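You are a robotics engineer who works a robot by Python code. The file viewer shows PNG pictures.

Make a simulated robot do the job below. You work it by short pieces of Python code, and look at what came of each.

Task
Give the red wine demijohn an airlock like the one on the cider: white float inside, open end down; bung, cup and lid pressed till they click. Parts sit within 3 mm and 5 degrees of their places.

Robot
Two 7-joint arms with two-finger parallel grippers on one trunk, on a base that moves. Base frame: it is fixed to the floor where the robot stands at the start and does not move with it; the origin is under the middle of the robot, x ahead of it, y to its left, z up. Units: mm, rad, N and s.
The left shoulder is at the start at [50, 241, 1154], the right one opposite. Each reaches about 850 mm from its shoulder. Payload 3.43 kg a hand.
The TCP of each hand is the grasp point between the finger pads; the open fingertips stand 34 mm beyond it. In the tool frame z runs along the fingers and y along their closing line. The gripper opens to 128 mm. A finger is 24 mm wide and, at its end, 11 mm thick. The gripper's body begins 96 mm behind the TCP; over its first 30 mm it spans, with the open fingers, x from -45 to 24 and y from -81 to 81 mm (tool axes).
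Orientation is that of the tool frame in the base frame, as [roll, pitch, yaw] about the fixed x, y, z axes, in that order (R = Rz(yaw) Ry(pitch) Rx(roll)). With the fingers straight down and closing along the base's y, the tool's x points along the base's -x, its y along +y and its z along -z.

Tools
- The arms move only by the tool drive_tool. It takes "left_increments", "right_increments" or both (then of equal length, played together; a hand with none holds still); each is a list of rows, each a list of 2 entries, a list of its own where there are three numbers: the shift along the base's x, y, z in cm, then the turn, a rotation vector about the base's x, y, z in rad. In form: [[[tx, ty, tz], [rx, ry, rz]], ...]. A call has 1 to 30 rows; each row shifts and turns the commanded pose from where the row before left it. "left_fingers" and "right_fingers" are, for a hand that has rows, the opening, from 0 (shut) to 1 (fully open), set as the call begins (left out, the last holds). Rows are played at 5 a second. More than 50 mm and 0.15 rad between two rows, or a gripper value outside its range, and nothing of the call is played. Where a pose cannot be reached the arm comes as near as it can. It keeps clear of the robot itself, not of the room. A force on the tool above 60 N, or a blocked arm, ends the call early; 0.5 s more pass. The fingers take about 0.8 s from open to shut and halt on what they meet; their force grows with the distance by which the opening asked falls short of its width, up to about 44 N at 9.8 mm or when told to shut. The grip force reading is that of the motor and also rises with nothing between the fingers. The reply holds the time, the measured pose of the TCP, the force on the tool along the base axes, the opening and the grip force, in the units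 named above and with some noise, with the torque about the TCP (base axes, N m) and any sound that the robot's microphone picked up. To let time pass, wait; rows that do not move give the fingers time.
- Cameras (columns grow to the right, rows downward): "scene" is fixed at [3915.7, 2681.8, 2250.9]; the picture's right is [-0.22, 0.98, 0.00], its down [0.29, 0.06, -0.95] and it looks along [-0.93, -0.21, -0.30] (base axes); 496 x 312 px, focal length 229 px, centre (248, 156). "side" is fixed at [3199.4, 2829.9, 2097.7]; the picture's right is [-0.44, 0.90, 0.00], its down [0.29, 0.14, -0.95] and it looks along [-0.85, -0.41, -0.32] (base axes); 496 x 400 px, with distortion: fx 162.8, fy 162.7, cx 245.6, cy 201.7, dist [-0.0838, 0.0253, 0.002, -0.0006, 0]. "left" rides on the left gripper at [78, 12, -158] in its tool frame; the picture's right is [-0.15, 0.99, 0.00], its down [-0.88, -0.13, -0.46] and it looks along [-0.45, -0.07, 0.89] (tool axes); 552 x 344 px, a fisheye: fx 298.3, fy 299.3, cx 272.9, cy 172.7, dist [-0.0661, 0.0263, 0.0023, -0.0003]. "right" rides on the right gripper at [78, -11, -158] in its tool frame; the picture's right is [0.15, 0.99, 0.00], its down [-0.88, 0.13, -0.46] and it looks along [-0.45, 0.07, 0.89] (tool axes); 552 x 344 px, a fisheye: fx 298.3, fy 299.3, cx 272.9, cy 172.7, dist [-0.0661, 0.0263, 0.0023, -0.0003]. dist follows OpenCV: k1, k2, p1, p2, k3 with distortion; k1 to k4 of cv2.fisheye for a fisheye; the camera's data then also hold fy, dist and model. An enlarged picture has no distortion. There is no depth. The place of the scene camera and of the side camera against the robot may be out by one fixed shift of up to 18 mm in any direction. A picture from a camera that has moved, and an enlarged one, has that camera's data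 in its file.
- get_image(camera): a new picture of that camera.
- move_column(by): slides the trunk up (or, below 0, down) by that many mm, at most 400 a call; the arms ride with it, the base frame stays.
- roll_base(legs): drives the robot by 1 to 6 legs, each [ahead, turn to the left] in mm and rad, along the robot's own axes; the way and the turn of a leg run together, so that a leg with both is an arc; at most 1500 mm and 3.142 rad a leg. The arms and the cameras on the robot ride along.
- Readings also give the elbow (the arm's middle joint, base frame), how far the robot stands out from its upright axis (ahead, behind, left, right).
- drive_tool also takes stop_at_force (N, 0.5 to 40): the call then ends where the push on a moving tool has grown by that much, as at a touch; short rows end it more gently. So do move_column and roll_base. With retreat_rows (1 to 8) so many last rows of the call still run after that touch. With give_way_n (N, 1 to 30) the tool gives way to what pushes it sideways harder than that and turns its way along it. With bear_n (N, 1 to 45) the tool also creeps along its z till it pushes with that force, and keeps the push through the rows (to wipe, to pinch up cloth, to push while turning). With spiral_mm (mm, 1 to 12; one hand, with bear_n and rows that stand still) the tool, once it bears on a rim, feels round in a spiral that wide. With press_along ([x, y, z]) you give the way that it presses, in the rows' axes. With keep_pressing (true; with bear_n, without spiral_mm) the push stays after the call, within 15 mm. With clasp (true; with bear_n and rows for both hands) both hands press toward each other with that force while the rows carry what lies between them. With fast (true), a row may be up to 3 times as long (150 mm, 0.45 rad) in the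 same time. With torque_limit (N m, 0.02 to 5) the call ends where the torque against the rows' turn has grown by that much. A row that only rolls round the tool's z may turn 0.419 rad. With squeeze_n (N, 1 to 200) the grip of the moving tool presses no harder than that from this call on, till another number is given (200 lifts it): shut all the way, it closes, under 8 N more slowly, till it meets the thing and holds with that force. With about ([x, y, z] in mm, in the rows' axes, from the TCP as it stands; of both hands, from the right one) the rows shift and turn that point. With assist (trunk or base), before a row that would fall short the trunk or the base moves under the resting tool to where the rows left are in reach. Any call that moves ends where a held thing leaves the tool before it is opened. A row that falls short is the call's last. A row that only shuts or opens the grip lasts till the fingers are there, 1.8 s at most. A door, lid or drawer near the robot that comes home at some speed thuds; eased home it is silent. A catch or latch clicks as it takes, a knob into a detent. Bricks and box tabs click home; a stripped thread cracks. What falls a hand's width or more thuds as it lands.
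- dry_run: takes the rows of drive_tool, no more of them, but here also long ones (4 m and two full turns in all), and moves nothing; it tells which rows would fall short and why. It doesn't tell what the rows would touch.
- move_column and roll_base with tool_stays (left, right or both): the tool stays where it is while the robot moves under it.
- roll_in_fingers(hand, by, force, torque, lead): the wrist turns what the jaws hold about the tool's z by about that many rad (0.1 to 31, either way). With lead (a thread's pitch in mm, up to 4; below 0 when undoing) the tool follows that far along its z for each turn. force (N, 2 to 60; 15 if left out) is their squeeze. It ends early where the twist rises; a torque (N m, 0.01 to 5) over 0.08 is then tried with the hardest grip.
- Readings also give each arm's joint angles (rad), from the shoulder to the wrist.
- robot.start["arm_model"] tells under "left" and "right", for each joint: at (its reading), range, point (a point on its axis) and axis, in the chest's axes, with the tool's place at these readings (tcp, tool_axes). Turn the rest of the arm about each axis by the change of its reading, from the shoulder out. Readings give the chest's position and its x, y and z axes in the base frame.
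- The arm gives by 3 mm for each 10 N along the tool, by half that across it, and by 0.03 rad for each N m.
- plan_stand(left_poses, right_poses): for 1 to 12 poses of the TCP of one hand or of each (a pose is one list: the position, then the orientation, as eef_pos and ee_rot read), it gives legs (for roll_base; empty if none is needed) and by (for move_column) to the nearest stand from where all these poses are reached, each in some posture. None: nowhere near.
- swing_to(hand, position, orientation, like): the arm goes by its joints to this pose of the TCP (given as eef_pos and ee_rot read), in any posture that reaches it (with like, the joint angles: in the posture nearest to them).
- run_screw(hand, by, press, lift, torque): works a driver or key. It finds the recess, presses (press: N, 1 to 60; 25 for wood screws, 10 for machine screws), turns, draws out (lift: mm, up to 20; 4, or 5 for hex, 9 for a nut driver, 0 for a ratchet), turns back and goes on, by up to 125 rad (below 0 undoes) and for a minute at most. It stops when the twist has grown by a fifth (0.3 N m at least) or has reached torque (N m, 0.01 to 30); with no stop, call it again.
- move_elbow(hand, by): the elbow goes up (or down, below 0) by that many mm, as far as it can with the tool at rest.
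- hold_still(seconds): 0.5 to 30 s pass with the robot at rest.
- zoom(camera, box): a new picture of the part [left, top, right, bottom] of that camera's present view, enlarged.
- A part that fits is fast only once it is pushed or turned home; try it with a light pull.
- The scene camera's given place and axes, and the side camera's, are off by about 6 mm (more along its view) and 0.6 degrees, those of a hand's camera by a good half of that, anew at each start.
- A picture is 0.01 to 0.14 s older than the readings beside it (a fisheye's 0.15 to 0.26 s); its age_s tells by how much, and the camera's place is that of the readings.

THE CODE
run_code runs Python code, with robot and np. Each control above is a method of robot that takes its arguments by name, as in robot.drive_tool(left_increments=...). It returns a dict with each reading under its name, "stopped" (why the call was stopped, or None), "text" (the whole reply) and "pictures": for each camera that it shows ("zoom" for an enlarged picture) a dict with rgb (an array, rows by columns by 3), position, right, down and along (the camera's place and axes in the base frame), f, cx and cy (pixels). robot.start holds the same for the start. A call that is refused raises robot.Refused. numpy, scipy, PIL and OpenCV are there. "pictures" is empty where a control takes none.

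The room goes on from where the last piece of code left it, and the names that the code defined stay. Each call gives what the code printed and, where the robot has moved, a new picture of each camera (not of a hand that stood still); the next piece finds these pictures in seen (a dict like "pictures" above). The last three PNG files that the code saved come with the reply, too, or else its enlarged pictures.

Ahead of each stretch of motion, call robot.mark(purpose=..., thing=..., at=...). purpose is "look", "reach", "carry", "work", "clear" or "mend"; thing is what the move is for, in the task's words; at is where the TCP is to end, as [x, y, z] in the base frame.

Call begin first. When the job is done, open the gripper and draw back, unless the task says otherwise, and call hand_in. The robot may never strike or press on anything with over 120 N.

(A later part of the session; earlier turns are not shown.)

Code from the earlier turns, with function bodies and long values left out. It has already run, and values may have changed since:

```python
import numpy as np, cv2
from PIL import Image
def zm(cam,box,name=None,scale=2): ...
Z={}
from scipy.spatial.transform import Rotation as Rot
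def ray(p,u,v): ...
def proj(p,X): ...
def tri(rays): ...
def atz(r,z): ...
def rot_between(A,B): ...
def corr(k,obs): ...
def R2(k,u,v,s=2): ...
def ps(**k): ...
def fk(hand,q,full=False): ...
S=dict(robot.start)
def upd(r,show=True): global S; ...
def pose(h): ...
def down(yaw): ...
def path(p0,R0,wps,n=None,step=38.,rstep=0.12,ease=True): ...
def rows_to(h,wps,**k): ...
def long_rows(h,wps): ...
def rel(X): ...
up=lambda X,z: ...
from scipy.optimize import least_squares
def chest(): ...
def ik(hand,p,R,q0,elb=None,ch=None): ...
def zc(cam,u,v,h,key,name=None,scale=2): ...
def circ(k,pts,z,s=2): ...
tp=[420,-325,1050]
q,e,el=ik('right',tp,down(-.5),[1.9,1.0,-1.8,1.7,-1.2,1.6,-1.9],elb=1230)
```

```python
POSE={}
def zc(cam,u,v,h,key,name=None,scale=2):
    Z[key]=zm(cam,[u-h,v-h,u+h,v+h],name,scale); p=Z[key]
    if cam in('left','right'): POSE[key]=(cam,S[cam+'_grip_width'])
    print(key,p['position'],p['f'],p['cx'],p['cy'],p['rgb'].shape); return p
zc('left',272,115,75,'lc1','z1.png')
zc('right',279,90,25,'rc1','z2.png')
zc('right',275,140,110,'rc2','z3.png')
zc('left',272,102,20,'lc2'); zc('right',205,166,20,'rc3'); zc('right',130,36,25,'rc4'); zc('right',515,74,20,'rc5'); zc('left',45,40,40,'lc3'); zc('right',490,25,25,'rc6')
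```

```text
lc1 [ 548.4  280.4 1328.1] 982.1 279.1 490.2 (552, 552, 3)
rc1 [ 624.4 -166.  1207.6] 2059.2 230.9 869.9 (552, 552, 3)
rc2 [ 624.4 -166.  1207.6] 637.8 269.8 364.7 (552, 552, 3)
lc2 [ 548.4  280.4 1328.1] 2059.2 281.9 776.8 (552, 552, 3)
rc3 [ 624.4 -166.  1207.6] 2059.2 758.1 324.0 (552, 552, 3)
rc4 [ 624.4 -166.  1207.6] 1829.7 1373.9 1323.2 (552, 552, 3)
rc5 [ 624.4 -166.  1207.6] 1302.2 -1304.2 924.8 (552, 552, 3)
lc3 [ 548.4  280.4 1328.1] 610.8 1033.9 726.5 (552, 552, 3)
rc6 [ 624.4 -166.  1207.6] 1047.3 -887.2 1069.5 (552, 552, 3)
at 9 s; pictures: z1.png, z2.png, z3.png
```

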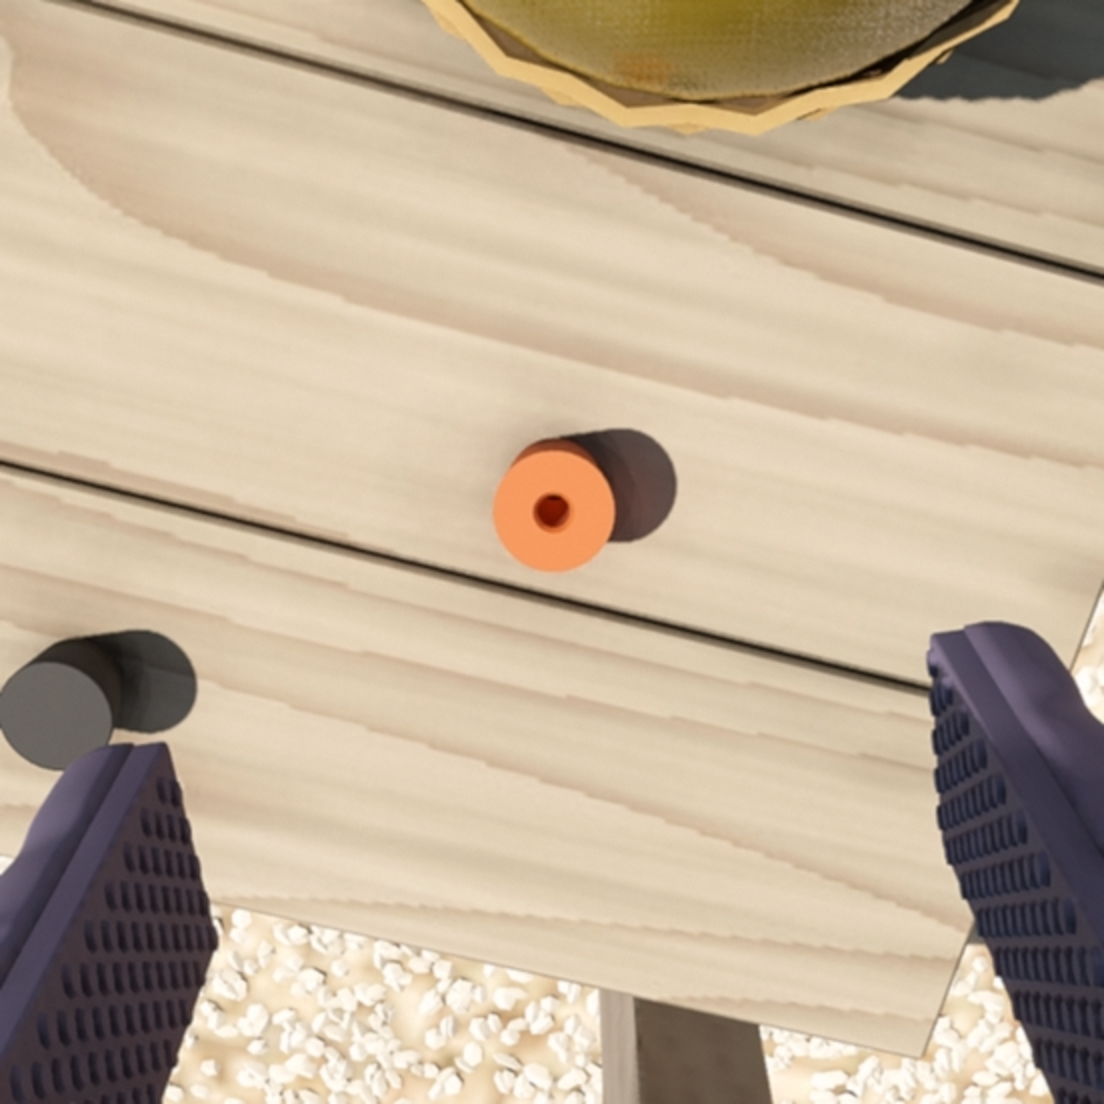

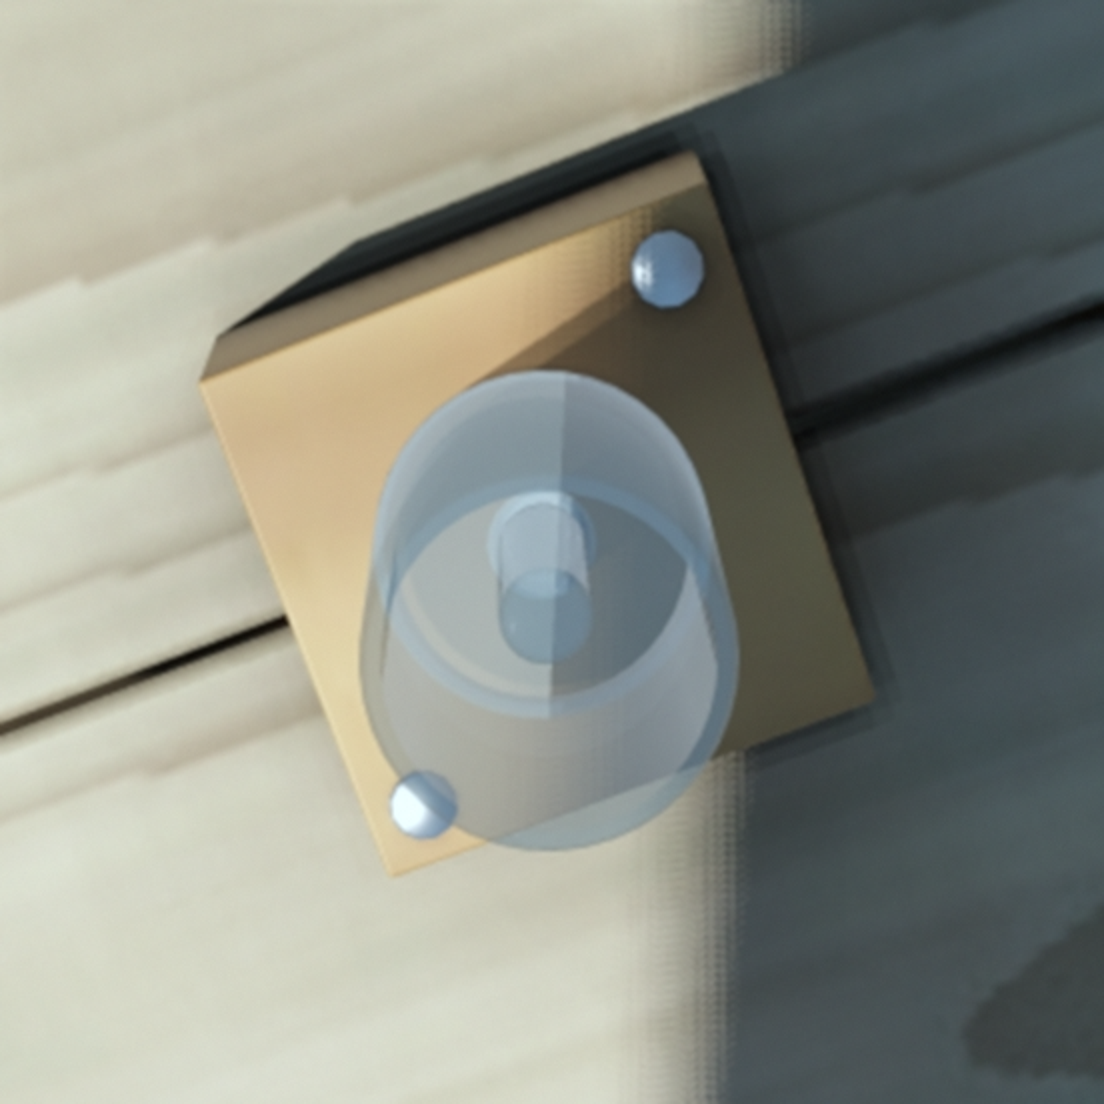

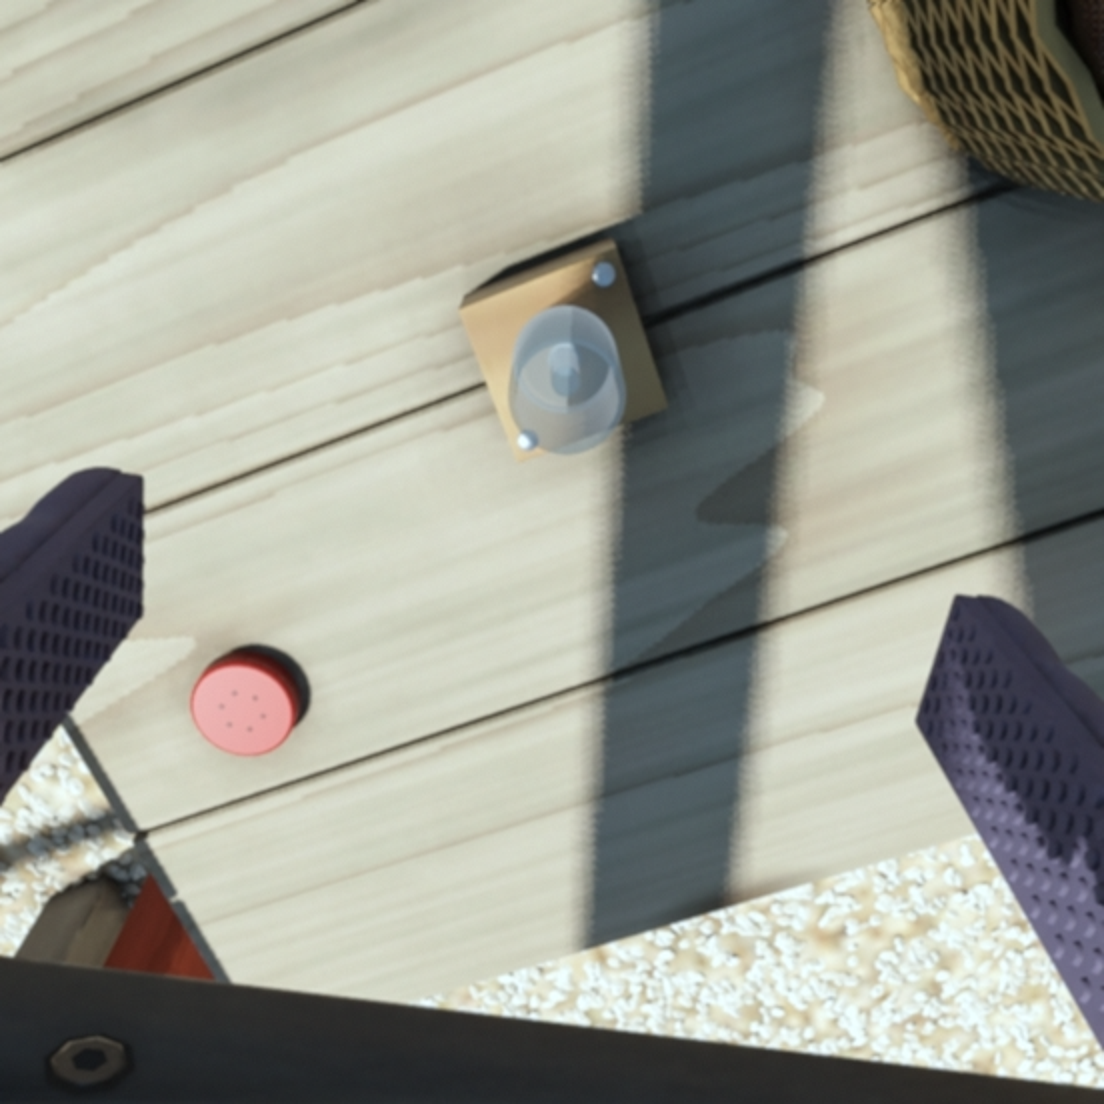

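```python
def mosaic(keys,name,scale=1,cols=2):
    ims=[np.array(Image.fromarray(Z[k]['rgb']).resize((552*scale,552*scale),Image.BICUBIC)) for k in keys]
    while len(ims)%cols: ims.append(np.zeros_like(ims[0]))
    Image.fromarray(np.vstack([np.hstack(ims[i:i+cols]) for i in range(0,len(ims),cols)])).save(name)
zc('left',212,152,25,'lf1'); zc('left',338,135,25,'lf2'); zc('right',176,130,25,'rf1'); zc('right',368,157,25,'rf2')
mosaic(['lf1','lf2','rf1','rf2'],'z1.png')
mosaic(['lc2','rc3','rc4','rc5'],'z2.png')
mosaic(['lc3','rc6','la4','la2'],'z3.png')
for k,h,s in [('lf1','left',-1),('lf2','left',1),('rf1','right',-1),('rf2','right',1)]:
    p,R=pose(h); w=S[h+'_grip_width']
    print(k,proj(Z[k],[p+R.apply([x,s*w/2,34]) for x in(12,-12)]).ravel())
    print(' cam in tool',R.inv().apply(Z[k]['position']-p))
```

```text
lf1 [ 548.4  280.4 1328.1] 2059.2 709.9 424.6 (552, 552, 3)
lf2 [ 548.4  280.4 1328.1] 2059.2 -192.5 548.0 (552, 552, 3)
rf1 [ 624.4 -166.  1207.6] 2059.2 992.0 593.4 (552, 552, 3)
rf2 [ 624.4 -166.  1207.6] 2059.2 -418.9 392.7 (552, 552, 3)
lf1 [303.8 195.  357.2 407.9]
 cam in tool [  78.8   11.8 -158.9]
lf2 [179.6 209.9 194.3 433.6]
 cam in tool [  78.8   11.8 -158.9]
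rf1 [349.  224.3 347.6 453.3]
 cam in tool [  78.4  -11.8 -157.4]
rf2 [234.4 205.4 168.4 416.1]
 cam in tool [  78.4  -11.8 -157.4]
at 9 s; pictures: z1.png, z2.png, z3.png
```

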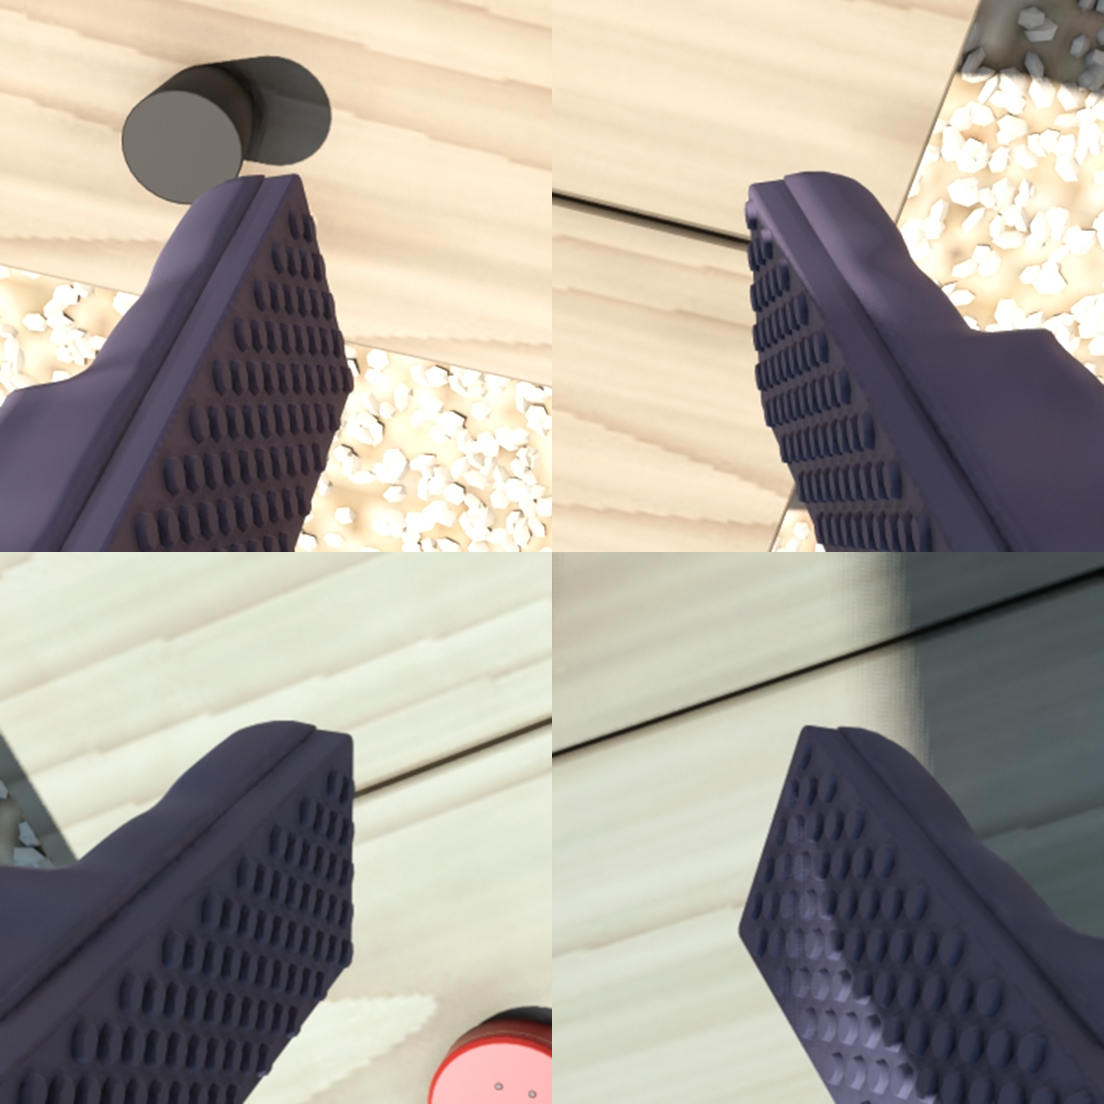

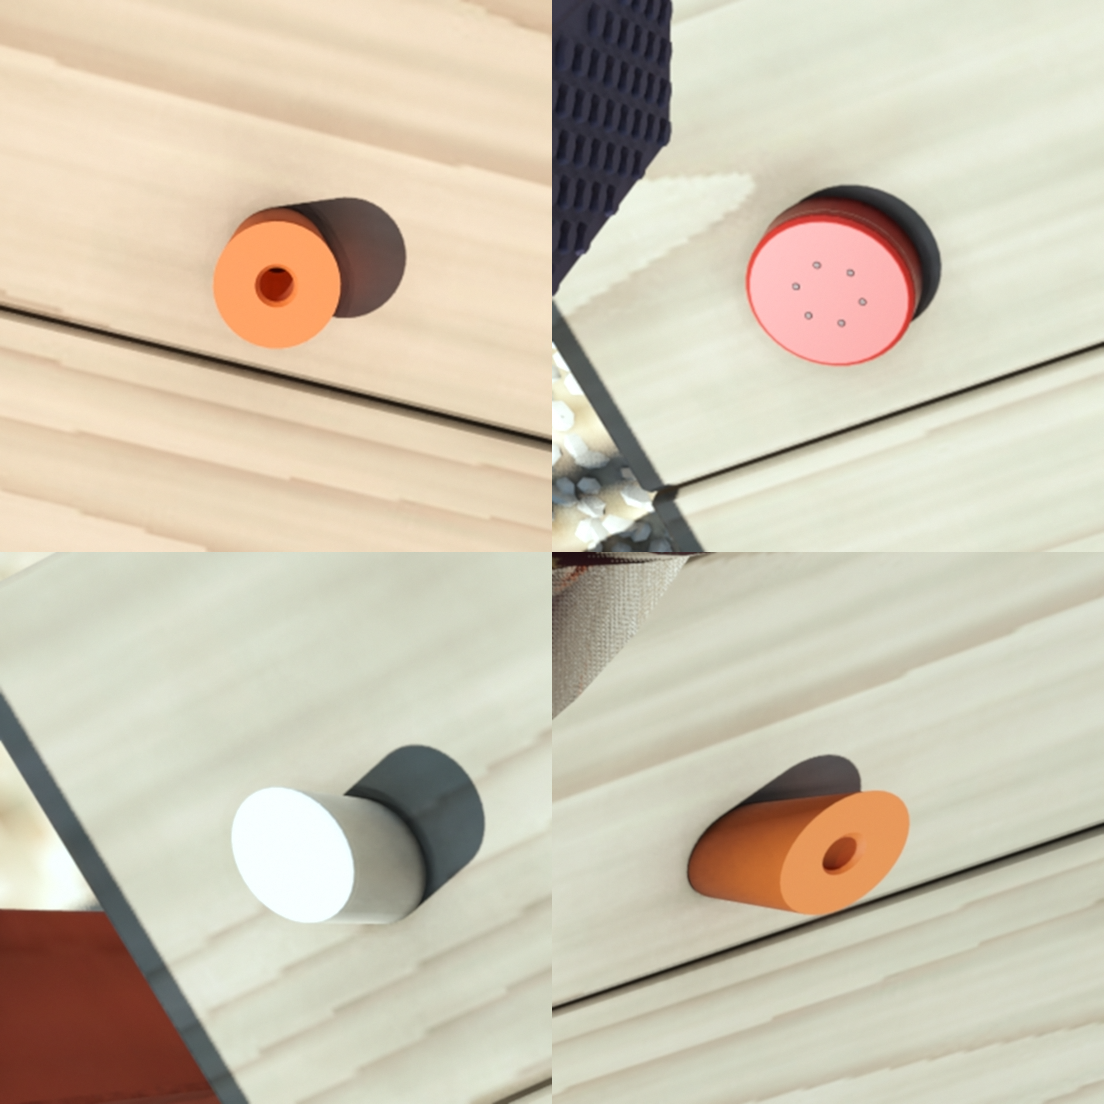

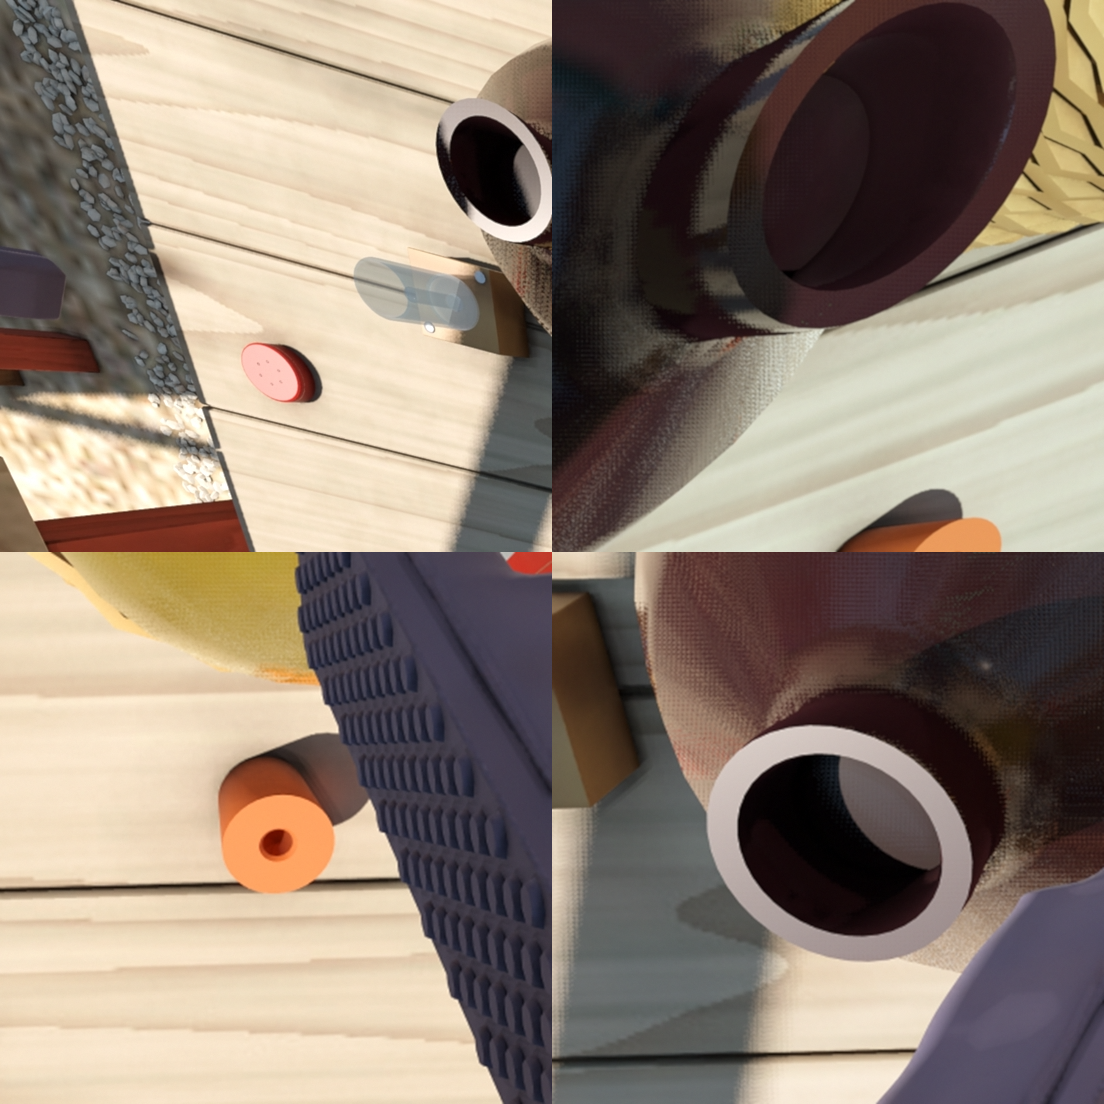

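```python
def camR(p):
    M=np.array([p['right'],p['down'],p['along']],float).T
    U,_,Vt=np.linalg.svd(M); return U@Vt
NOM={}
for h,s in(('left',1),('right',-1)):
    a=s*0.1464; e=np.arcsin(0.4572)
    al=np.array([-np.sin(e)*np.cos(a),-np.sin(e)*np.sin(a),np.cos(e)]); ri=np.array([-np.sin(a),np.cos(a),0]); dn=np.cross(al,ri)
    NOM[h]=(np.array([78,s*11.5,-157.8]),np.array([ri,dn,al]).T)
def hand_of(k): return 'left' if k[0]=='l' else 'right'
def toolpose(k):
    p=Z[k]; t,Rc=NOM[hand_of(k)]; Rt=camR(p)@Rc.T; return np.array(p['position'])-Rt@t,Rt
for k in['l1','r1','la1','rb1','lc1','rc1']:
    t,Rt=toolpose(k); print(k,t,np.round(Rot.from_matrix(Rt).as_euler('xyz'),4).tolist())
OBS=[('bung','la4',277.5,291.5),('bung','lc2',276.5,284.5),('bung','rc5',293,301),
('lid','rc3',277.3,294),('lid','la3',315,435),('lid','lc3',270,373),
('float','rc4',293,303),('float','rb1',338,299.5),('float','r1',143,201.5),('float','la3',142,153.5),
('sA','rc1',333.5,134.5),('sA','r1',479,353.5),('sA','la3',460.5,333),('sA','lc3',480,277),
('sB','rc1',211.5,402),('sB','la3',428.5,377),('sB','lc3',430,328),
('g1','la3',203,243.5),('g1','r1',164,273),('g1','rb1',444.5,449.5),
('g2','la3',303,402.5),('g2','rc3',202,181),('g2','lc3',263,329),
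('g3','la3',296,91.5),('g3','r1',306.5,107.5),('g4','la3',474.5,48.5),('g4','r1',529,44)]
CIRC=[('neck','ni','la2',[(185.5,275),(270,201.5),(390,305),(307.5,384)]),('neck','no','la2',[(155,270),(265,172.5),(420,310),(312.5,409)]),
('neck','ni','rc6',[(210,220),(262,290),(466,70),(412,2)]),('neck','no','rc6',[(176,240),(262,328),(503,40)]),
('neck','ni','lc3',[(450,150),(478,115),(542,190),(513,226)]),('neck','no','lc3',[(436,143),(473,98),(520,242)])]
FING=[('lf1',-1,1,298,175),('lf1',-1,-1,350,385),('lf2',1,1,197,186),('rf1',-1,1,352,183),('rf1',-1,-1,350,410),('rf2',1,1,251,175),('rf2',1,-1,187,378)]
TABLE=['g1','g2','g3','g4']
MNT={h:np.zeros(6) for h in NOM}; PTS={}; RAD={}; STN={}
def stn(k): return (hand_of(k),)+tuple(np.round(Z[k]['position'],1))
def cam(k,m=None,d=None):
    p=Z[k]; h=hand_of(k); m=MNT[h] if m is None else m
    d=STN.get(stn(k),np.zeros(6)) if d is None else d
    t,Rt=toolpose(k); Rt=Rot.from_rotvec(d[3:]).as_matrix()@Rt; t=t+d[:3]
    Rc=Rt@Rot.from_rotvec(m[3:]).as_matrix()@NOM[h][1]
    return dict(position=t+Rt@(NOM[h][0]+m[:3]),right=Rc[:,0],down=Rc[:,1],along=Rc[:,2],f=p['f'],cx=p['cx'],cy=p['cy'],t=t,Rt=Rt)
def bundle(verbose=True):
    names=sorted({o[0] for o in OBS}|{c[0] for c in CIRC}); rads=sorted({c[1] for c in CIRC})
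    sts=sorted({stn(o[1]) for o in OBS}|{stn(c[2]) for c in CIRC})
    for n in names:
        if n not in PTS:
            rs=[ray(Z[o[1]],*o[2:4]) for o in OBS if o[0]==n]+[ray(Z[c[2]],*np.mean(c[3],0)) for c in CIRC if c[0]==n]
            PTS[n]=tri(rs)[0]
    x0=np.concatenate([MNT['left'],MNT['right'],[34,12,.7,700]]+[PTS[n] for n in names]+[[RAD.get(r,18) for r in rads]]+[STN.get(s,np.zeros(6)) for s in sts])
    def unpack(x):
        i=16; P={n:x[i+3*j:i+3*j+3] for j,n in enumerate(names)}; i+=3*len(names)
        Rr=dict(zip(rads,x[i:i+len(rads)])); i+=len(rads)
        return {'left':x[:6],'right':x[6:12]},x[12:16],P,Rr,{s:x[i+6*j:i+6*j+6] for j,s in enumerate(sts)}
    def f(x,show=False):
        M,g,P,Rr,St=unpack(x); e=[]; C={}
        def c_(k):
            if k not in C: C[k]=cam(k,M[hand_of(k)],St.get(stn(k),np.zeros(6)))
            return C[k]
        for n,k,u,v in OBS:
            r=proj(c_(k),P[n])[0]-[u,v]; e.append(r/(2.0 if n[0]=='g' else 1.0))
            if show: print(n,k,r,end='; ')
        for n,rn,k,pts in CIRC:
            c=c_(k); rr=[]
            for u,v in pts:
                X=atz(ray(c,u,v),P[n][2]); rr.append(np.linalg.norm(X[:2]-P[n][:2])-Rr[rn])
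            e.append(np.array(rr)/0.25*min(1,np.sqrt(6/len(pts))))
            if show: print(n,rn,k,round(float(np.sqrt(np.mean(np.square(rr)))),2),end='; ')
        for k,sy,sx,u,v in FING:
            c=c_(k); X=c['t']+c['Rt']@np.array([sx*g[1],sy*(POSE[k][1]/2+g[2]),g[0]])
            r=proj(c,X)[0]-[u,v]; e.append(r/2.5)
            if show: print(k,r,end='; ')
        for h in M: e.append(M[h]/[2,2,2,.004,.004,.004])
        e.append((g-[34,12,.7,700])/[.5,.3,.4,10]); e.append([(P[n][2]-g[3])/.1 for n in TABLE])
        for s in St: e.append(St[s]/[.4,.4,.4,.001,.001,.001])
        return np.concatenate(e)
    s=least_squares(f,x0,x_scale='jac')
    M,g,P,Rr,St=unpack(s.x); MNT.update(M); PTS.update(P); RAD.update(Rr); STN.update(St)
    if verbose:
        f(s.x,True); print('\ncost',s.cost,len(s.fun),'g',g)
        for h in M: print(h,M[h][:3],M[h][3:]*1000)
        print({n:np.round(P[n],1).tolist() for n in P},{r:round(2*v,2) for r,v in Rr.items()})
        for k in St: print(k[0],np.array(k[1:]),St[k][:3],St[k][3:]*1000)
bundle()
```

```text
l1 [ 426.   116.1 1024.9] [3.1411, -0.0001, -3.1402]
r1 [ 300.5 -220.2 1155. ] [-3.1412, 0.0004, 3.1403]
la1 [ 468.9  170.5 1170.7] [-3.1382, -0.0008, -2.7436]
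rb1 [ 419.6 -324.4 1049. ] [-3.1383, -0.0015, 2.6427]
lc1 [ 616.7  319.3 1170.2] [-3.1387, -0.0021, -2.4706]
rc1 [ 702.7 -172.8 1049.7] [-3.1384, -0.0011, 2.9151]
bung la4 [-0.8 -0.3]; bung lc2 [0.3 0.8]; bung rc5 [ 0.  -0.6]; lid rc3 [ 0.  -0.1]; lid la3 [ 0.3 -0.4]; lid lc3 [-0.4  0.4]; float rc4 [-0.2 -0.1]; float rb1 [-0.2 -0.1]; float r1 [0.  0.9]; float la3 [ 0.8 -0.1]; sA rc1 [-0.3 -0.1]; sA r1 [0.6 0.4]; sA la3 [ 0.1 -0.3]; sA lc3 [-0.   0.5]; sB rc1 [-0.1  0. ]; sB la3 [0.7 0.2]; sB lc3 [-0.2 -0.3]; g1 la3 [0.1 0.1]; g1 r1 [-0.4 -0.2]; g1 rb1 [ 0.2 -0. ]; g2 la3 [0.3 0.2]; g2 rc3 [ 0.  -0.1]; g2 lc3 [-0.5  0.1]; g3 la3 [-0.1  0. ]; g3 r1 [ 0.1 -0. ]; g4 la3 [-0.   0.1]; g4 r1 [-0.  -0.1]; neck ni la2 0.09; neck no la2 0.05; neck ni rc6 0.1; neck no rc6 0.14; neck ni lc3 0.11; neck no lc3 0.13; lf1 [-1.1  0.9]; lf1 [0.3 1.5]; lf2 [ 0.9 -0.8]; rf1 [0.7 0.5]; rf1 [ 0.7 -2.2]; rf2 [ 0.1 -1.2]; rf2 [-1.5  2.3]; 
cost 18.628893765881738 140 g [ 34.1  11.7   0.8 695.4]
left [-2.3 -0.8  0.4] [-1.9  0.7  0.2]
right [-3.   0.  -1.4] [ 4.9  2.3 -2.9]
{'bung': [678.1, 351.4, 731.2], 'float': [589.3, -416.3, 730.9], 'g1': [674.8, -411.8, 695.4], 'g2': [832.7, -337.7, 695.4], 'g3': [512.5, -308.3, 695.4], 'g4': [439.8, -156.3, 695.4], 'lid': [861.8, -319.6, 708.3], 'neck': [587.0, 34.9, 987.5], 'sA': [689.6, -152.6, 730.2], 'sB': [747.0, -184.3, 729.5]} {'ni': np.float64(36.62), 'no': np.float64(47.2)}
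left [ 392.5  151.4 1328.5] [-0.5  0.1 -0.8] [ 1.   1.4 -0.4]
left [ 548.4  280.4 1328.1] [ 0.3 -0.1  0.5] [-0.5 -1.3  0.3]
right [ 222.4 -231.5 1312.8] [0.2 0.2 0.1] [ 0.3 -0.8  0.5]
right [ 346.1 -296.8 1207. ] [-0.1 -0.1 -0. ] [-0.1  0.2 -0.1]
right [ 624.4 -166.  1207.6] [ 0.  -0.1  0.2] [-0.3  1.1  0.1]
at 9 s; pictures: none, as the robot has not moved
```

```python
def RC(k,u,v,s=1): return ray(cam(k),u/s,v/s)
def circ(k,pts,z,s=1):
    P=np.array([atz(RC(k,u,v,s),z)[:2] for u,v in pts])
    A=np.c_[2*P,np.ones(len(P))]; x=np.linalg.lstsq(A,(P**2).sum(1),rcond=None)[0]
    r=np.sqrt(x[2]+x[0]**2+x[1]**2); return x[:2],round(float(2*r),2),round(float(np.std(np.linalg.norm(P-x[:2],axis=1))),2)
def dia(k,pts,c,z,s=1): return np.array([2*np.linalg.norm(atz(RC(k,u,v,s),z)[:2]-c[:2]) for u,v in pts])
T=695.4
print('bung top',circ('lc2',[(213.5,285),(277,221),(340,285),(276,348)],731.2),'bore',circ('lc2',[(255,285),(275,264),(294,285),(274,307)],731.2))
print('bung bottom',dia('rc5',[(136,320),(150,285)],PTS['bung'],T),dia('la4',[(262,205),(219,250)],PTS['bung'],T),dia('lc2',[(277,208)],PTS['bung'],T))
print('float',circ('rb1',[(588,598),(677,521),(765,600),(676,677)],730.9,2))
print('lid',circ('rc3',[(194,285),(270,215),(364,300),(290,366)],707.5))
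print('stand',[atz(RC('rc1',u,v,2),729) for u,v in[(200,381),(706,181),(875,697),(392,877)]])
for z in(780,790,800): print('cup',z,circ('rc1',[(359,662),(548,850),(739,660),(548,475)],z,2),circ('la3',[(772,750),(830,799),(800,726)],z,2),circ('lc3',[(353,275),(368,257),(395,319)],z))
print('cup bottom',circ('rc1',[(545,370),(372,545),(545,718),(716,545)],729,2))
# cider
print('cider lid holes',tri([RC('la1',943,459,2),RC('l1',659,637,2)]),tri([RC('la1',943,459,2),RC('l1',651,597,2)]),tri([RC('la1',947,528,2),RC('l1',659,637,2)]),tri([RC('la1',947,528,2),RC('l1',603,677,2)]))
```

```text
bung top (array([678.2, 351.4]), 36.8, 0.05) bore (array([678.5, 350.9]), 11.93, 0.29)
bung bottom [29.3 28.2] [28.1 28.5] [29.4]
float (array([ 589.5, -416.3]), 27.32, 0.06)
lid (array([ 861.7, -319.2]), 45.81, 0.1)
stand [array([ 697.7, -205.3,  729. ]), array([ 681. , -147.8,  729. ]), array([ 738.6, -131.1,  729. ]), array([ 755.4, -188.7,  729. ])]
cup 780 (array([ 721.1, -168.3]), 38.76, 0.22) (array([ 726.9, -176.2]), 37.18, 0.0) (array([ 721.7, -178.6]), 37.69, 0.0)
cup 790 (array([ 718.9, -168.3]), 37.85, 0.22) (array([ 720.9, -170.2]), 36.5, 0.0) (array([ 718.6, -170.3]), 37.0, 0.0)
cup 800 (array([ 716.8, -168.2]), 36.95, 0.21) (array([ 714.8, -164.2]), 35.82, 0.0) (array([ 715.5, -161.9]), 36.31, 0.0)
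cup bottom (array([ 718.8, -168.2]), 38.98, 0.11)
cider lid holes (array([ 473.3,  278.2, 1079. ]), [2.7, 2.7]) (array([ 474.6,  283.1, 1071.8]), [1.1, 1.1]) (array([ 482.5,  287.1, 1071.9]), [1.2, 1.2]) (array([ 484.1,  281.9, 1074.9]), [5.5, 5.5])
at 9 s; pictures: none, as the robot has not moved
```

```python
print('neck',circ('la1',[(572,181),(620,137),(690,113),(790,135),(852,225)],987.5,2),circ('l1',[(127,318),(180,277),(250,257),(305,277),(325,315)],987.5,2))
for z in(998,1003,1008): print('cup bottom',z,circ('la1',[(624,237),(670,198),(740,181),(810,199),(853,238)],z,2),circ('l1',[(194,370),(240,332),(295,315),(340,327),(359,355)],z,2))
for z in(1065,1070,1075): print('lid top',z,circ('la1',[(810,325),(900,309),(1000,344),(1071,465),(1040,565)],z,2),circ('l1',[(450,612),(640,507),(767,585),(700,682),(530,744)],z,2))
for z in(1055,1060,1065): print('lid bottom',z,circ('la1',[(710,355),(780,300),(865,282),(930,292)],z,2),circ('l1',[(425,510),(500,470),(580,456),(640,467)],z,2))
print('basket',circ('lc1',[(425,0),(495,72),(620,125),(765,134),(895,95),(1015,5)],860,2),circ('lc1',[(425,0),(495,72),(620,125),(765,134),(895,95),(1015,5)],845,2))
```

```text
neck (array([481. , 278.9]), 46.86, 0.18) (array([482.8, 278.8]), 45.96, 0.16)
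cup bottom 998 (array([483.8, 282.4]), 40.25, 0.18) (array([486.6, 283.9]), 35.86, 0.1)
cup bottom 1003 (array([482.5, 280.4]), 39.64, 0.17) (array([482.9, 279.6]), 34.89, 0.1)
cup bottom 1008 (array([481.1, 278.4]), 39.02, 0.17) (array([479.2, 275.4]), 33.92, 0.09)
lid top 1065 (array([484.1, 280.2]), 49.27, 0.2) (array([489.4, 285.3]), 48.39, 0.48)
lid top 1070 (array([482.4, 277.7]), 48.33, 0.2) (array([483.5, 278.6]), 46.33, 0.46)
lid top 1075 (array([480.6, 275.3]), 47.4, 0.2) (array([477.6, 271.8]), 44.27, 0.44)
lid bottom 1055 (array([480.3, 279.5]), 41.73, 0.1) (array([485.9, 281.2]), 46.25, 0.1)
lid bottom 1060 (array([478.7, 277.1]), 40.96, 0.1) (array([480.5, 275.1]), 44.44, 0.09)
lid bottom 1065 (array([477.1, 274.8]), 40.19, 0.1) (array([475.2, 269.1]), 42.62, 0.09)
basket (array([485.7, 282.1]), 175.97, 0.46) (array([483.6, 282.1]), 181.61, 0.47)
at 9 s; pictures: none, as the robot has not moved
```

```python
CID=np.array([481.8,278.8]); 
def segd(a,b,P):
    u=np.linspace(0,1,40)[:,None]; Q=a+(b-a)*u
    return np.min(np.linalg.norm(Q[:,None]-P[None],axis=2))
def clear(hand,q=None):
    c,A=chest(); q=S[hand+'_joint angles'] if q is None else q
    t,Rt,pts,ax=fk(hand,q,True); W=pts@A.T+c
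    out={}
    for nm,xy,top in(('cider',CID,1071),('wine',PTS['neck'][:2],1071)):
        P=np.array([[*xy,z] for z in np.linspace(950,top,10)])
        out[nm]=[round(segd(W[1],W[3],P)),round(segd(W[3],W[5],P)),round(segd(W[5],A@t+c,P))]
    return out
bg=PTS['bung'].copy()
for z in(850,753):
  for el in(1050,1100,1150,1200):
    q,e,E=ik('left',up(bg,z),down(1.2),S['left_joint angles'],elb=el); print(z,el,q,round(e,2),E,clear('left',q))
rows=rows_to('left',[([660,342,1060],down(0.95)),(up(bg,870),down(1.2))])
print(len(rows),robot.dry_run(left_increments=rows)['text'])
```

```text
850 1050 [ 1.2  0.5 -1.1  1.4 -2.   1.7 -1.5] 0.0 [ 406.4  475.2 1051. ] {'cider': [195, 148, 209], 'wine': [446, 330, 329]}
850 1100 [ 1.4  0.6 -1.5  1.4 -1.7  1.5 -1.4] 0.0 [ 411.   488.7 1100.5] {'cider': [204, 156, 209], 'wine': [451, 330, 329]}
850 1150 [ 1.6  0.6 -1.8  1.4 -1.5  1.4 -1.4] 0.0 [ 418.   487.9 1150.1] {'cider': [211, 162, 209], 'wine': [452, 330, 329]}
850 1200 [ 1.8  0.5 -2.1  1.4 -1.3  1.2 -1.4] 0.0 [ 427.3  472.3 1199.6] {'cider': [216, 166, 209], 'wine': [449, 330, 329]}
753 1050 [ 1.2  0.5 -1.5  1.3 -1.9  1.4 -1.5] 0.0 [ 409.5  471.7 1050.6] {'cider': [191, 147, 209], 'wine': [443, 329, 329]}
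753 1100 [ 1.4  0.5 -1.8  1.3 -1.6  1.2 -1.4] 0.0 [ 426.1  472.2 1100.1] {'cider': [188, 150, 209], 'wine': [441, 329, 329]}
753 1150 [ 1.6  0.4 -2.2  1.3 -1.3  1.  -1.4] 0.0 [ 445.7  454.5 1149.5] {'cider': [182, 146, 209], 'wine': [431, 329, 329]}
753 1200 [ 1.8  0.2 -2.6  1.3 -0.9  0.8 -1.6] 0.02 [ 466.1  416.8 1192. ] {'cider': [172, 137, 209], 'wine': [410, 329, 329]}
11 every row is in reach
at 9 s; pictures: scene, side
```

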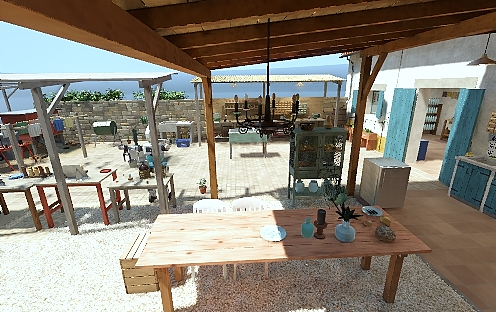

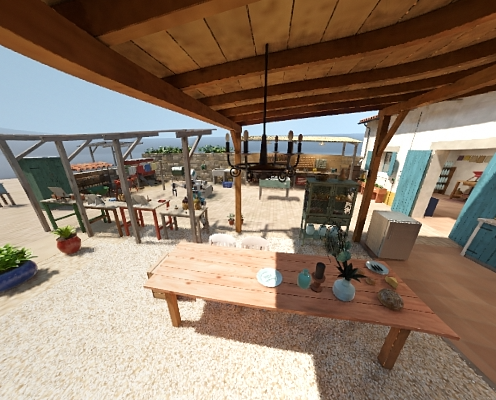

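```python
def brief(r,h=None):
    upd(r,False); print('stopped:',r['stopped'],'| t',r['time_s'])
    for hh in ([h] if h else ['left','right']):
        print(hh,r[hh+'_eef_pos'],r[hh+'_ee_rot'],'F',r[hh+'_ft_force'],'T',r[hh+'_ft_torque'],'w',r[hh+'_grip_width'],'g',r[hh+'_grasp_force'],'q',r[hh+'_joint angles'],'elb',r[hh+'_elbow'])
    for l in r['text'].split('\n'):
        if not l.startswith(('left_','right_','time_s','trunk travel','stands out','chest axes','left joints','right joints')): print('  ',l)
    return r
robot.mark(purpose='reach',thing='orange bung',at=[678,351,753])
r=brief(robot.drive_tool(left_increments=rows_to('left',[([662,343,1060],down(0.95)),(up(bg,890),down(1.2)),(up(bg,815),down(1.2))]),left_fingers=0.52),'left')
print(clear('left'))
u,v=proj(robot.get_image(camera='left')['pictures']['left'],PTS['bung'])[0]
zc('left',u,v,25,'ld1','z1.png')
```

```text
stopped: None | t 11.4
left [677.5, 349.2, 816.2] [3.141, 0.008, -1.945] F [-0.8, 0.1, 0.3] T [0.01, -0.01, -0.01] w 66.1 g 0.0 q [1.639, 0.499, -2.014, 1.367, -1.426, 1.185, -1.388] elb [431.8, 477.7, 1164.5]
   robot x, y, heading: [209.6, 27.3, 0.27]
   chest position: [210.8, 28.7, 1151.7]
{'cider': [205, 155, 207], 'wine': [446, 325, 325]}
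ld1 [637.2 279.7 972.2] 2059.2 278.6 590.2 (552, 552, 3)
at 11 s; pictures: scene, left, side, z1.png
```

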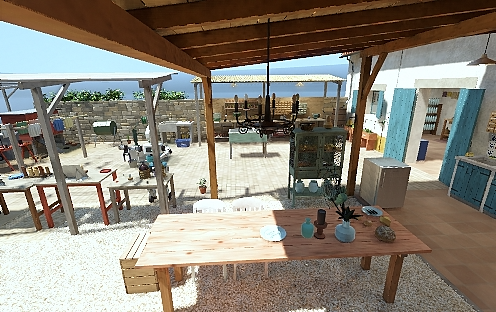

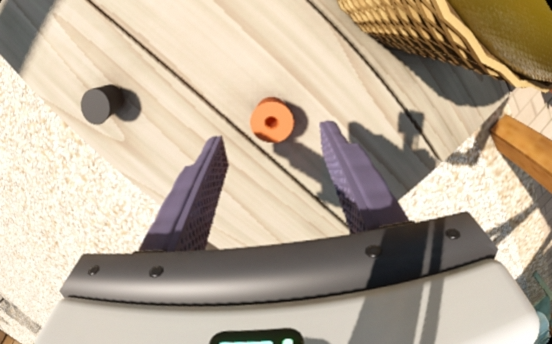

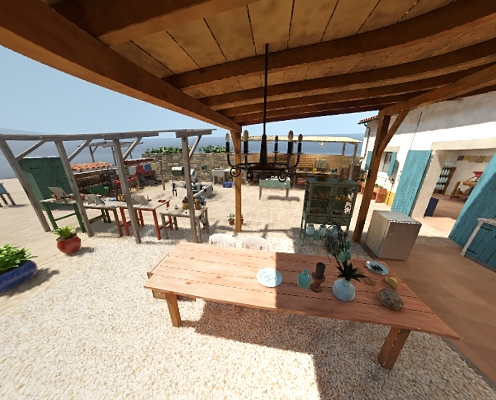

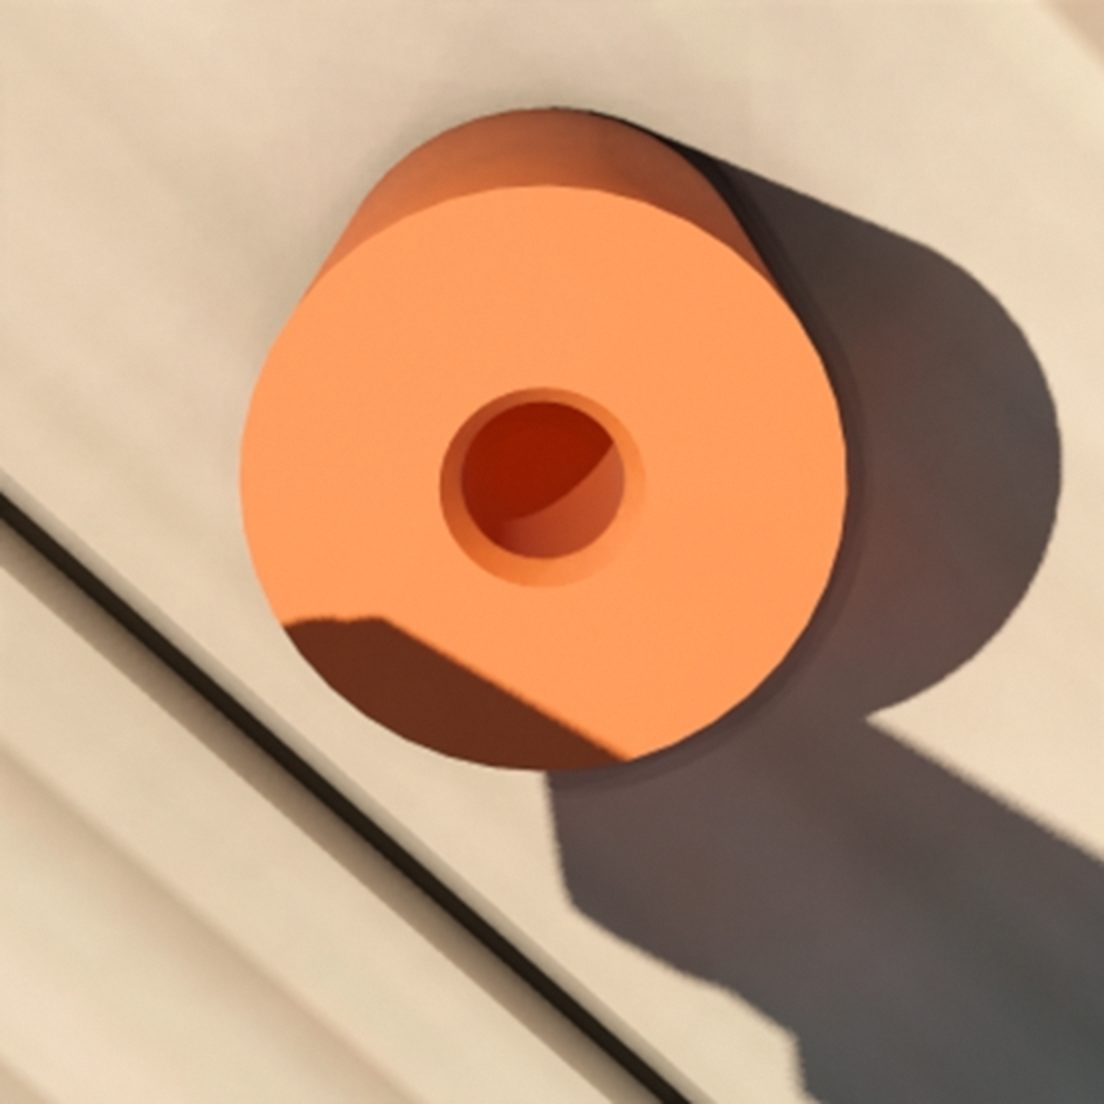

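```python
CIRC+=[('bung','bt','ld1',[(120,237.5),(272.5,92),(423.5,242.5),(270,385.5)]),('bung','bt','lc2',[(213.5,285),(277,221),(340,285),(276,348)])]
zc('left',222,150,25,'ldf1'); zc('left',328,135,25,'ldf2'); zc('left',97,105,25,'ld2')
mosaic(['ldf1','ldf2','ld2','ld1'],'z1.png')
bundle()
t,Rt=toolpose('ld1'); print(t,np.round(Rot.from_matrix(Rt).as_euler('xyz'),4).tolist())
c=cam('ld1'); print('bung in tool',c['Rt'].T@(PTS['bung']-c['t']), dia('ld1',[(274,53.5)],PTS['bung'],695.4))
```

```text
ldf1 [637.2 279.7 972.2] 2059.2 637.4 438.1 (552, 552, 3)
ldf2 [637.2 279.7 972.2] 2059.2 -118.6 546.2 (552, 552, 3)
ld2 [637.2 279.7 972.2] 1840.8 1600.6 791.8 (552, 552, 3)
bung la4 [-0.7 -0.3]; bung lc2 [0.1 0.7]; bung rc5 [-0.1 -0.8]; lid rc3 [ 0.  -0.1]; lid la3 [ 0.1 -0.2]; lid lc3 [-0.2  0.3]; float rc4 [-0.1 -0.2]; float rb1 [-0.3  0.1]; float r1 [0.1 0.8]; float la3 [ 1.  -0.1]; sA rc1 [-0.4 -0.2]; sA r1 [0.8 0.5]; sA la3 [ 0.  -0.2]; sA lc3 [0.1 0.5]; sB rc1 [-0.1  0. ]; sB la3 [0.6 0.3]; sB lc3 [-0.1 -0.3]; g1 la3 [ 0.2 -0. ]; g1 r1 [-0.4 -0.4]; g1 rb1 [0.2 0.1]; g2 la3 [0.2 0.3]; g2 rc3 [-0.  -0.1]; g2 lc3 [-0.2  0.1]; g3 la3 [-0.2  0. ]; g3 r1 [ 0.1 -0. ]; g4 la3 [-0.2  0.1]; g4 r1 [ 0.2 -0.1]; neck ni la2 0.1; neck no la2 0.05; neck ni rc6 0.08; neck no rc6 0.17; neck ni lc3 0.12; neck no lc3 0.15; bung bt ld1 0.07; bung bt lc2 0.06; lf1 [-1.4  0.4]; lf1 [0.1 1.7]; lf2 [ 2.2 -1.4]; rf1 [1.1 0.6]; rf1 [ 1.1 -2.8]; rf2 [-0.2 -0.7]; rf2 [-1.6  2.5]; 
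cost 22.814023889832715 154 g [ 34.   11.6   0.5 696.1]
left [-3.3 -0.5  1.5] [-0.1  3.1  0.7]
right [-3.2  0.6 -1. ] [ 7.5  2.3 -2.4]
{'bung': [678.0, 350.0, 729.8], 'float': [588.9, -417.0, 731.5], 'g1': [674.2, -412.6, 696.1], 'g2': [832.0, -338.5, 696.1], 'g3': [512.2, -309.1, 696.1], 'g4': [439.6, -157.2, 696.1], 'lid': [861.0, -320.3, 709.1], 'neck': [587.1, 34.5, 986.9], 'sA': [689.2, -153.5, 730.4], 'sB': [746.5, -185.2, 729.8]} {'bt': np.float64(36.79), 'ni': np.float64(36.59), 'no': np.float64(47.16)}
left [ 392.5  151.4 1328.5] [-0.5 -0.1 -0.7] [ 0.8  1.2 -0.4]
left [ 548.4  280.4 1328.1] [ 0.3 -0.3  0.2] [-0.8 -0.9  0.2]
left [637.2 279.7 972.2] [0.2 0.5 0.2] [ 0.3 -0.1  0. ]
right [ 222.4 -231.5 1312.8] [0.2 0.2 0.1] [ 0.5 -0.8  0.6]
right [ 346.1 -296.8 1207. ] [ 0.  -0.1  0.1] [-0.3 -0.1 -0.1]
right [ 624.4 -166.  1207.6] [-0.2 -0.2  0.1] [-0.7  1.5  0.1]
[676.5 349.  814.8] [3.1412, 0.0051, -1.9424]
bung in tool [-0.5 -1.1 85.2] [30.4]
at 11 s; pictures: z1.png
```

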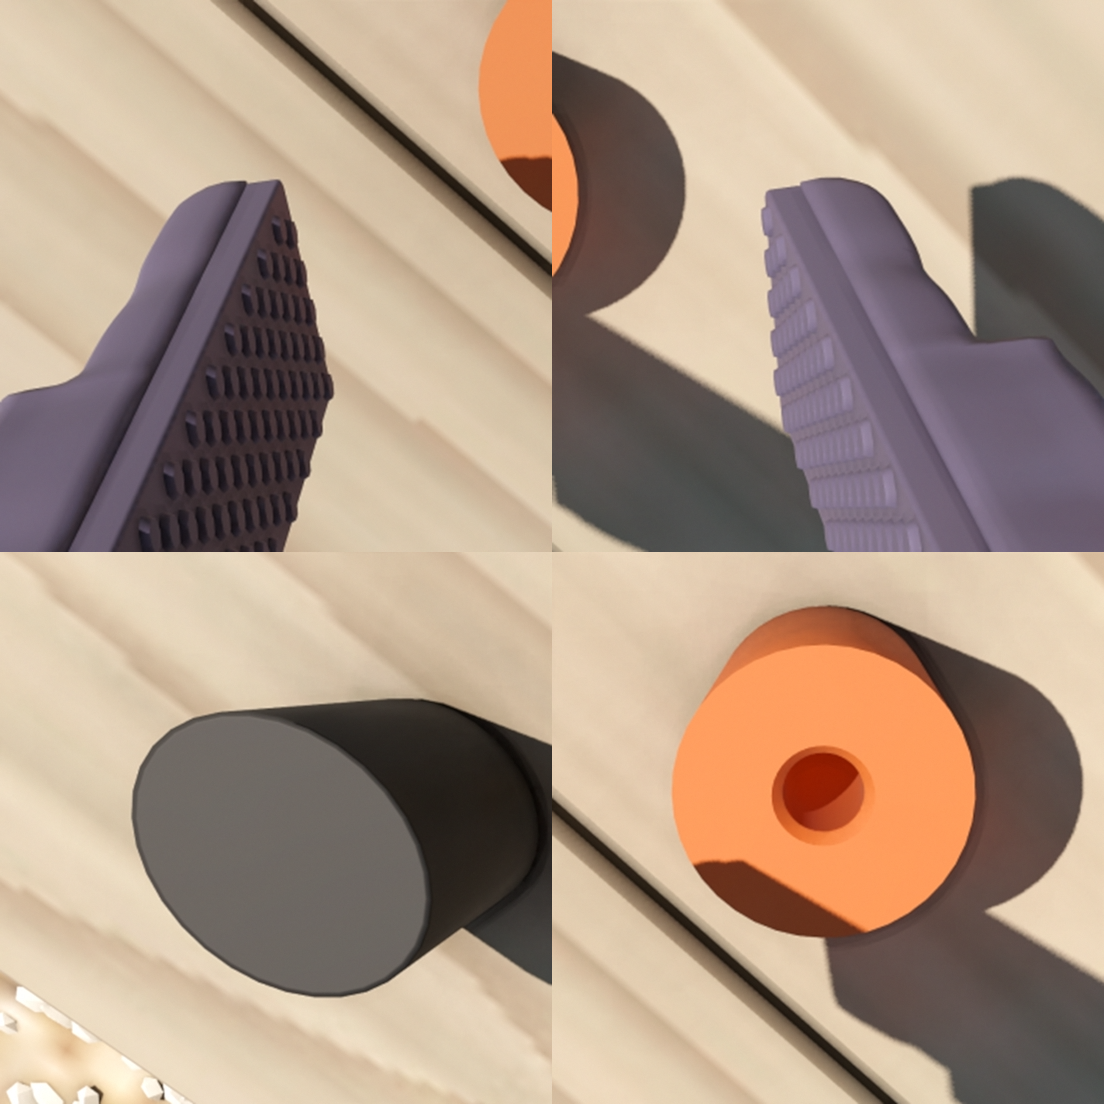

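```python
FING+=[('ldf1',-1,1,280,180),('ldf1',-1,-1,330,390),('ldf2',1,1,215,191)]
def still(n=1): return [[[0,0,0],[0,0,0]] for _ in range(n)]
c=cam('ld1'); p0=c['t']; R0=Rot.from_matrix(c['Rt'])
goal=PTS['bung']+[0,0,22]
rows=path(p0,R0,[(goal+[0,0,25],down(1.2)),(goal,down(1.2))],n=5)
r=brief(robot.drive_tool(left_increments=rows),'left')
zc('left',273,165,45,'le1','z1.png')
c=cam('le1'); print(c['t'], c['Rt'].T@(PTS['bung']-c['t']))
```

```text
stopped: None | t 12.8
left [679.2, 350.9, 752.5] [3.14, -0.002, -1.945] F [-1.4, 0.3, -0.1] T [-0.03, -0.01, -0.01] w 66.1 g 0.1 q [1.527, 0.445, -2.058, 1.253, -1.44, 1.08, -1.429] elb [440.9, 463.1, 1129.9]
   robot x, y, heading: [209.6, 27.3, 0.27]
   chest position: [211.0, 29.4, 1149.9]
le1 [641.2 282.9 911.4] 1789.3 275.4 323.3 (552, 552, 3)
[680.  351.  753.4] [ 1.6  1.4 23.6]
at 13 s; pictures: scene, left, side, z1.png
```

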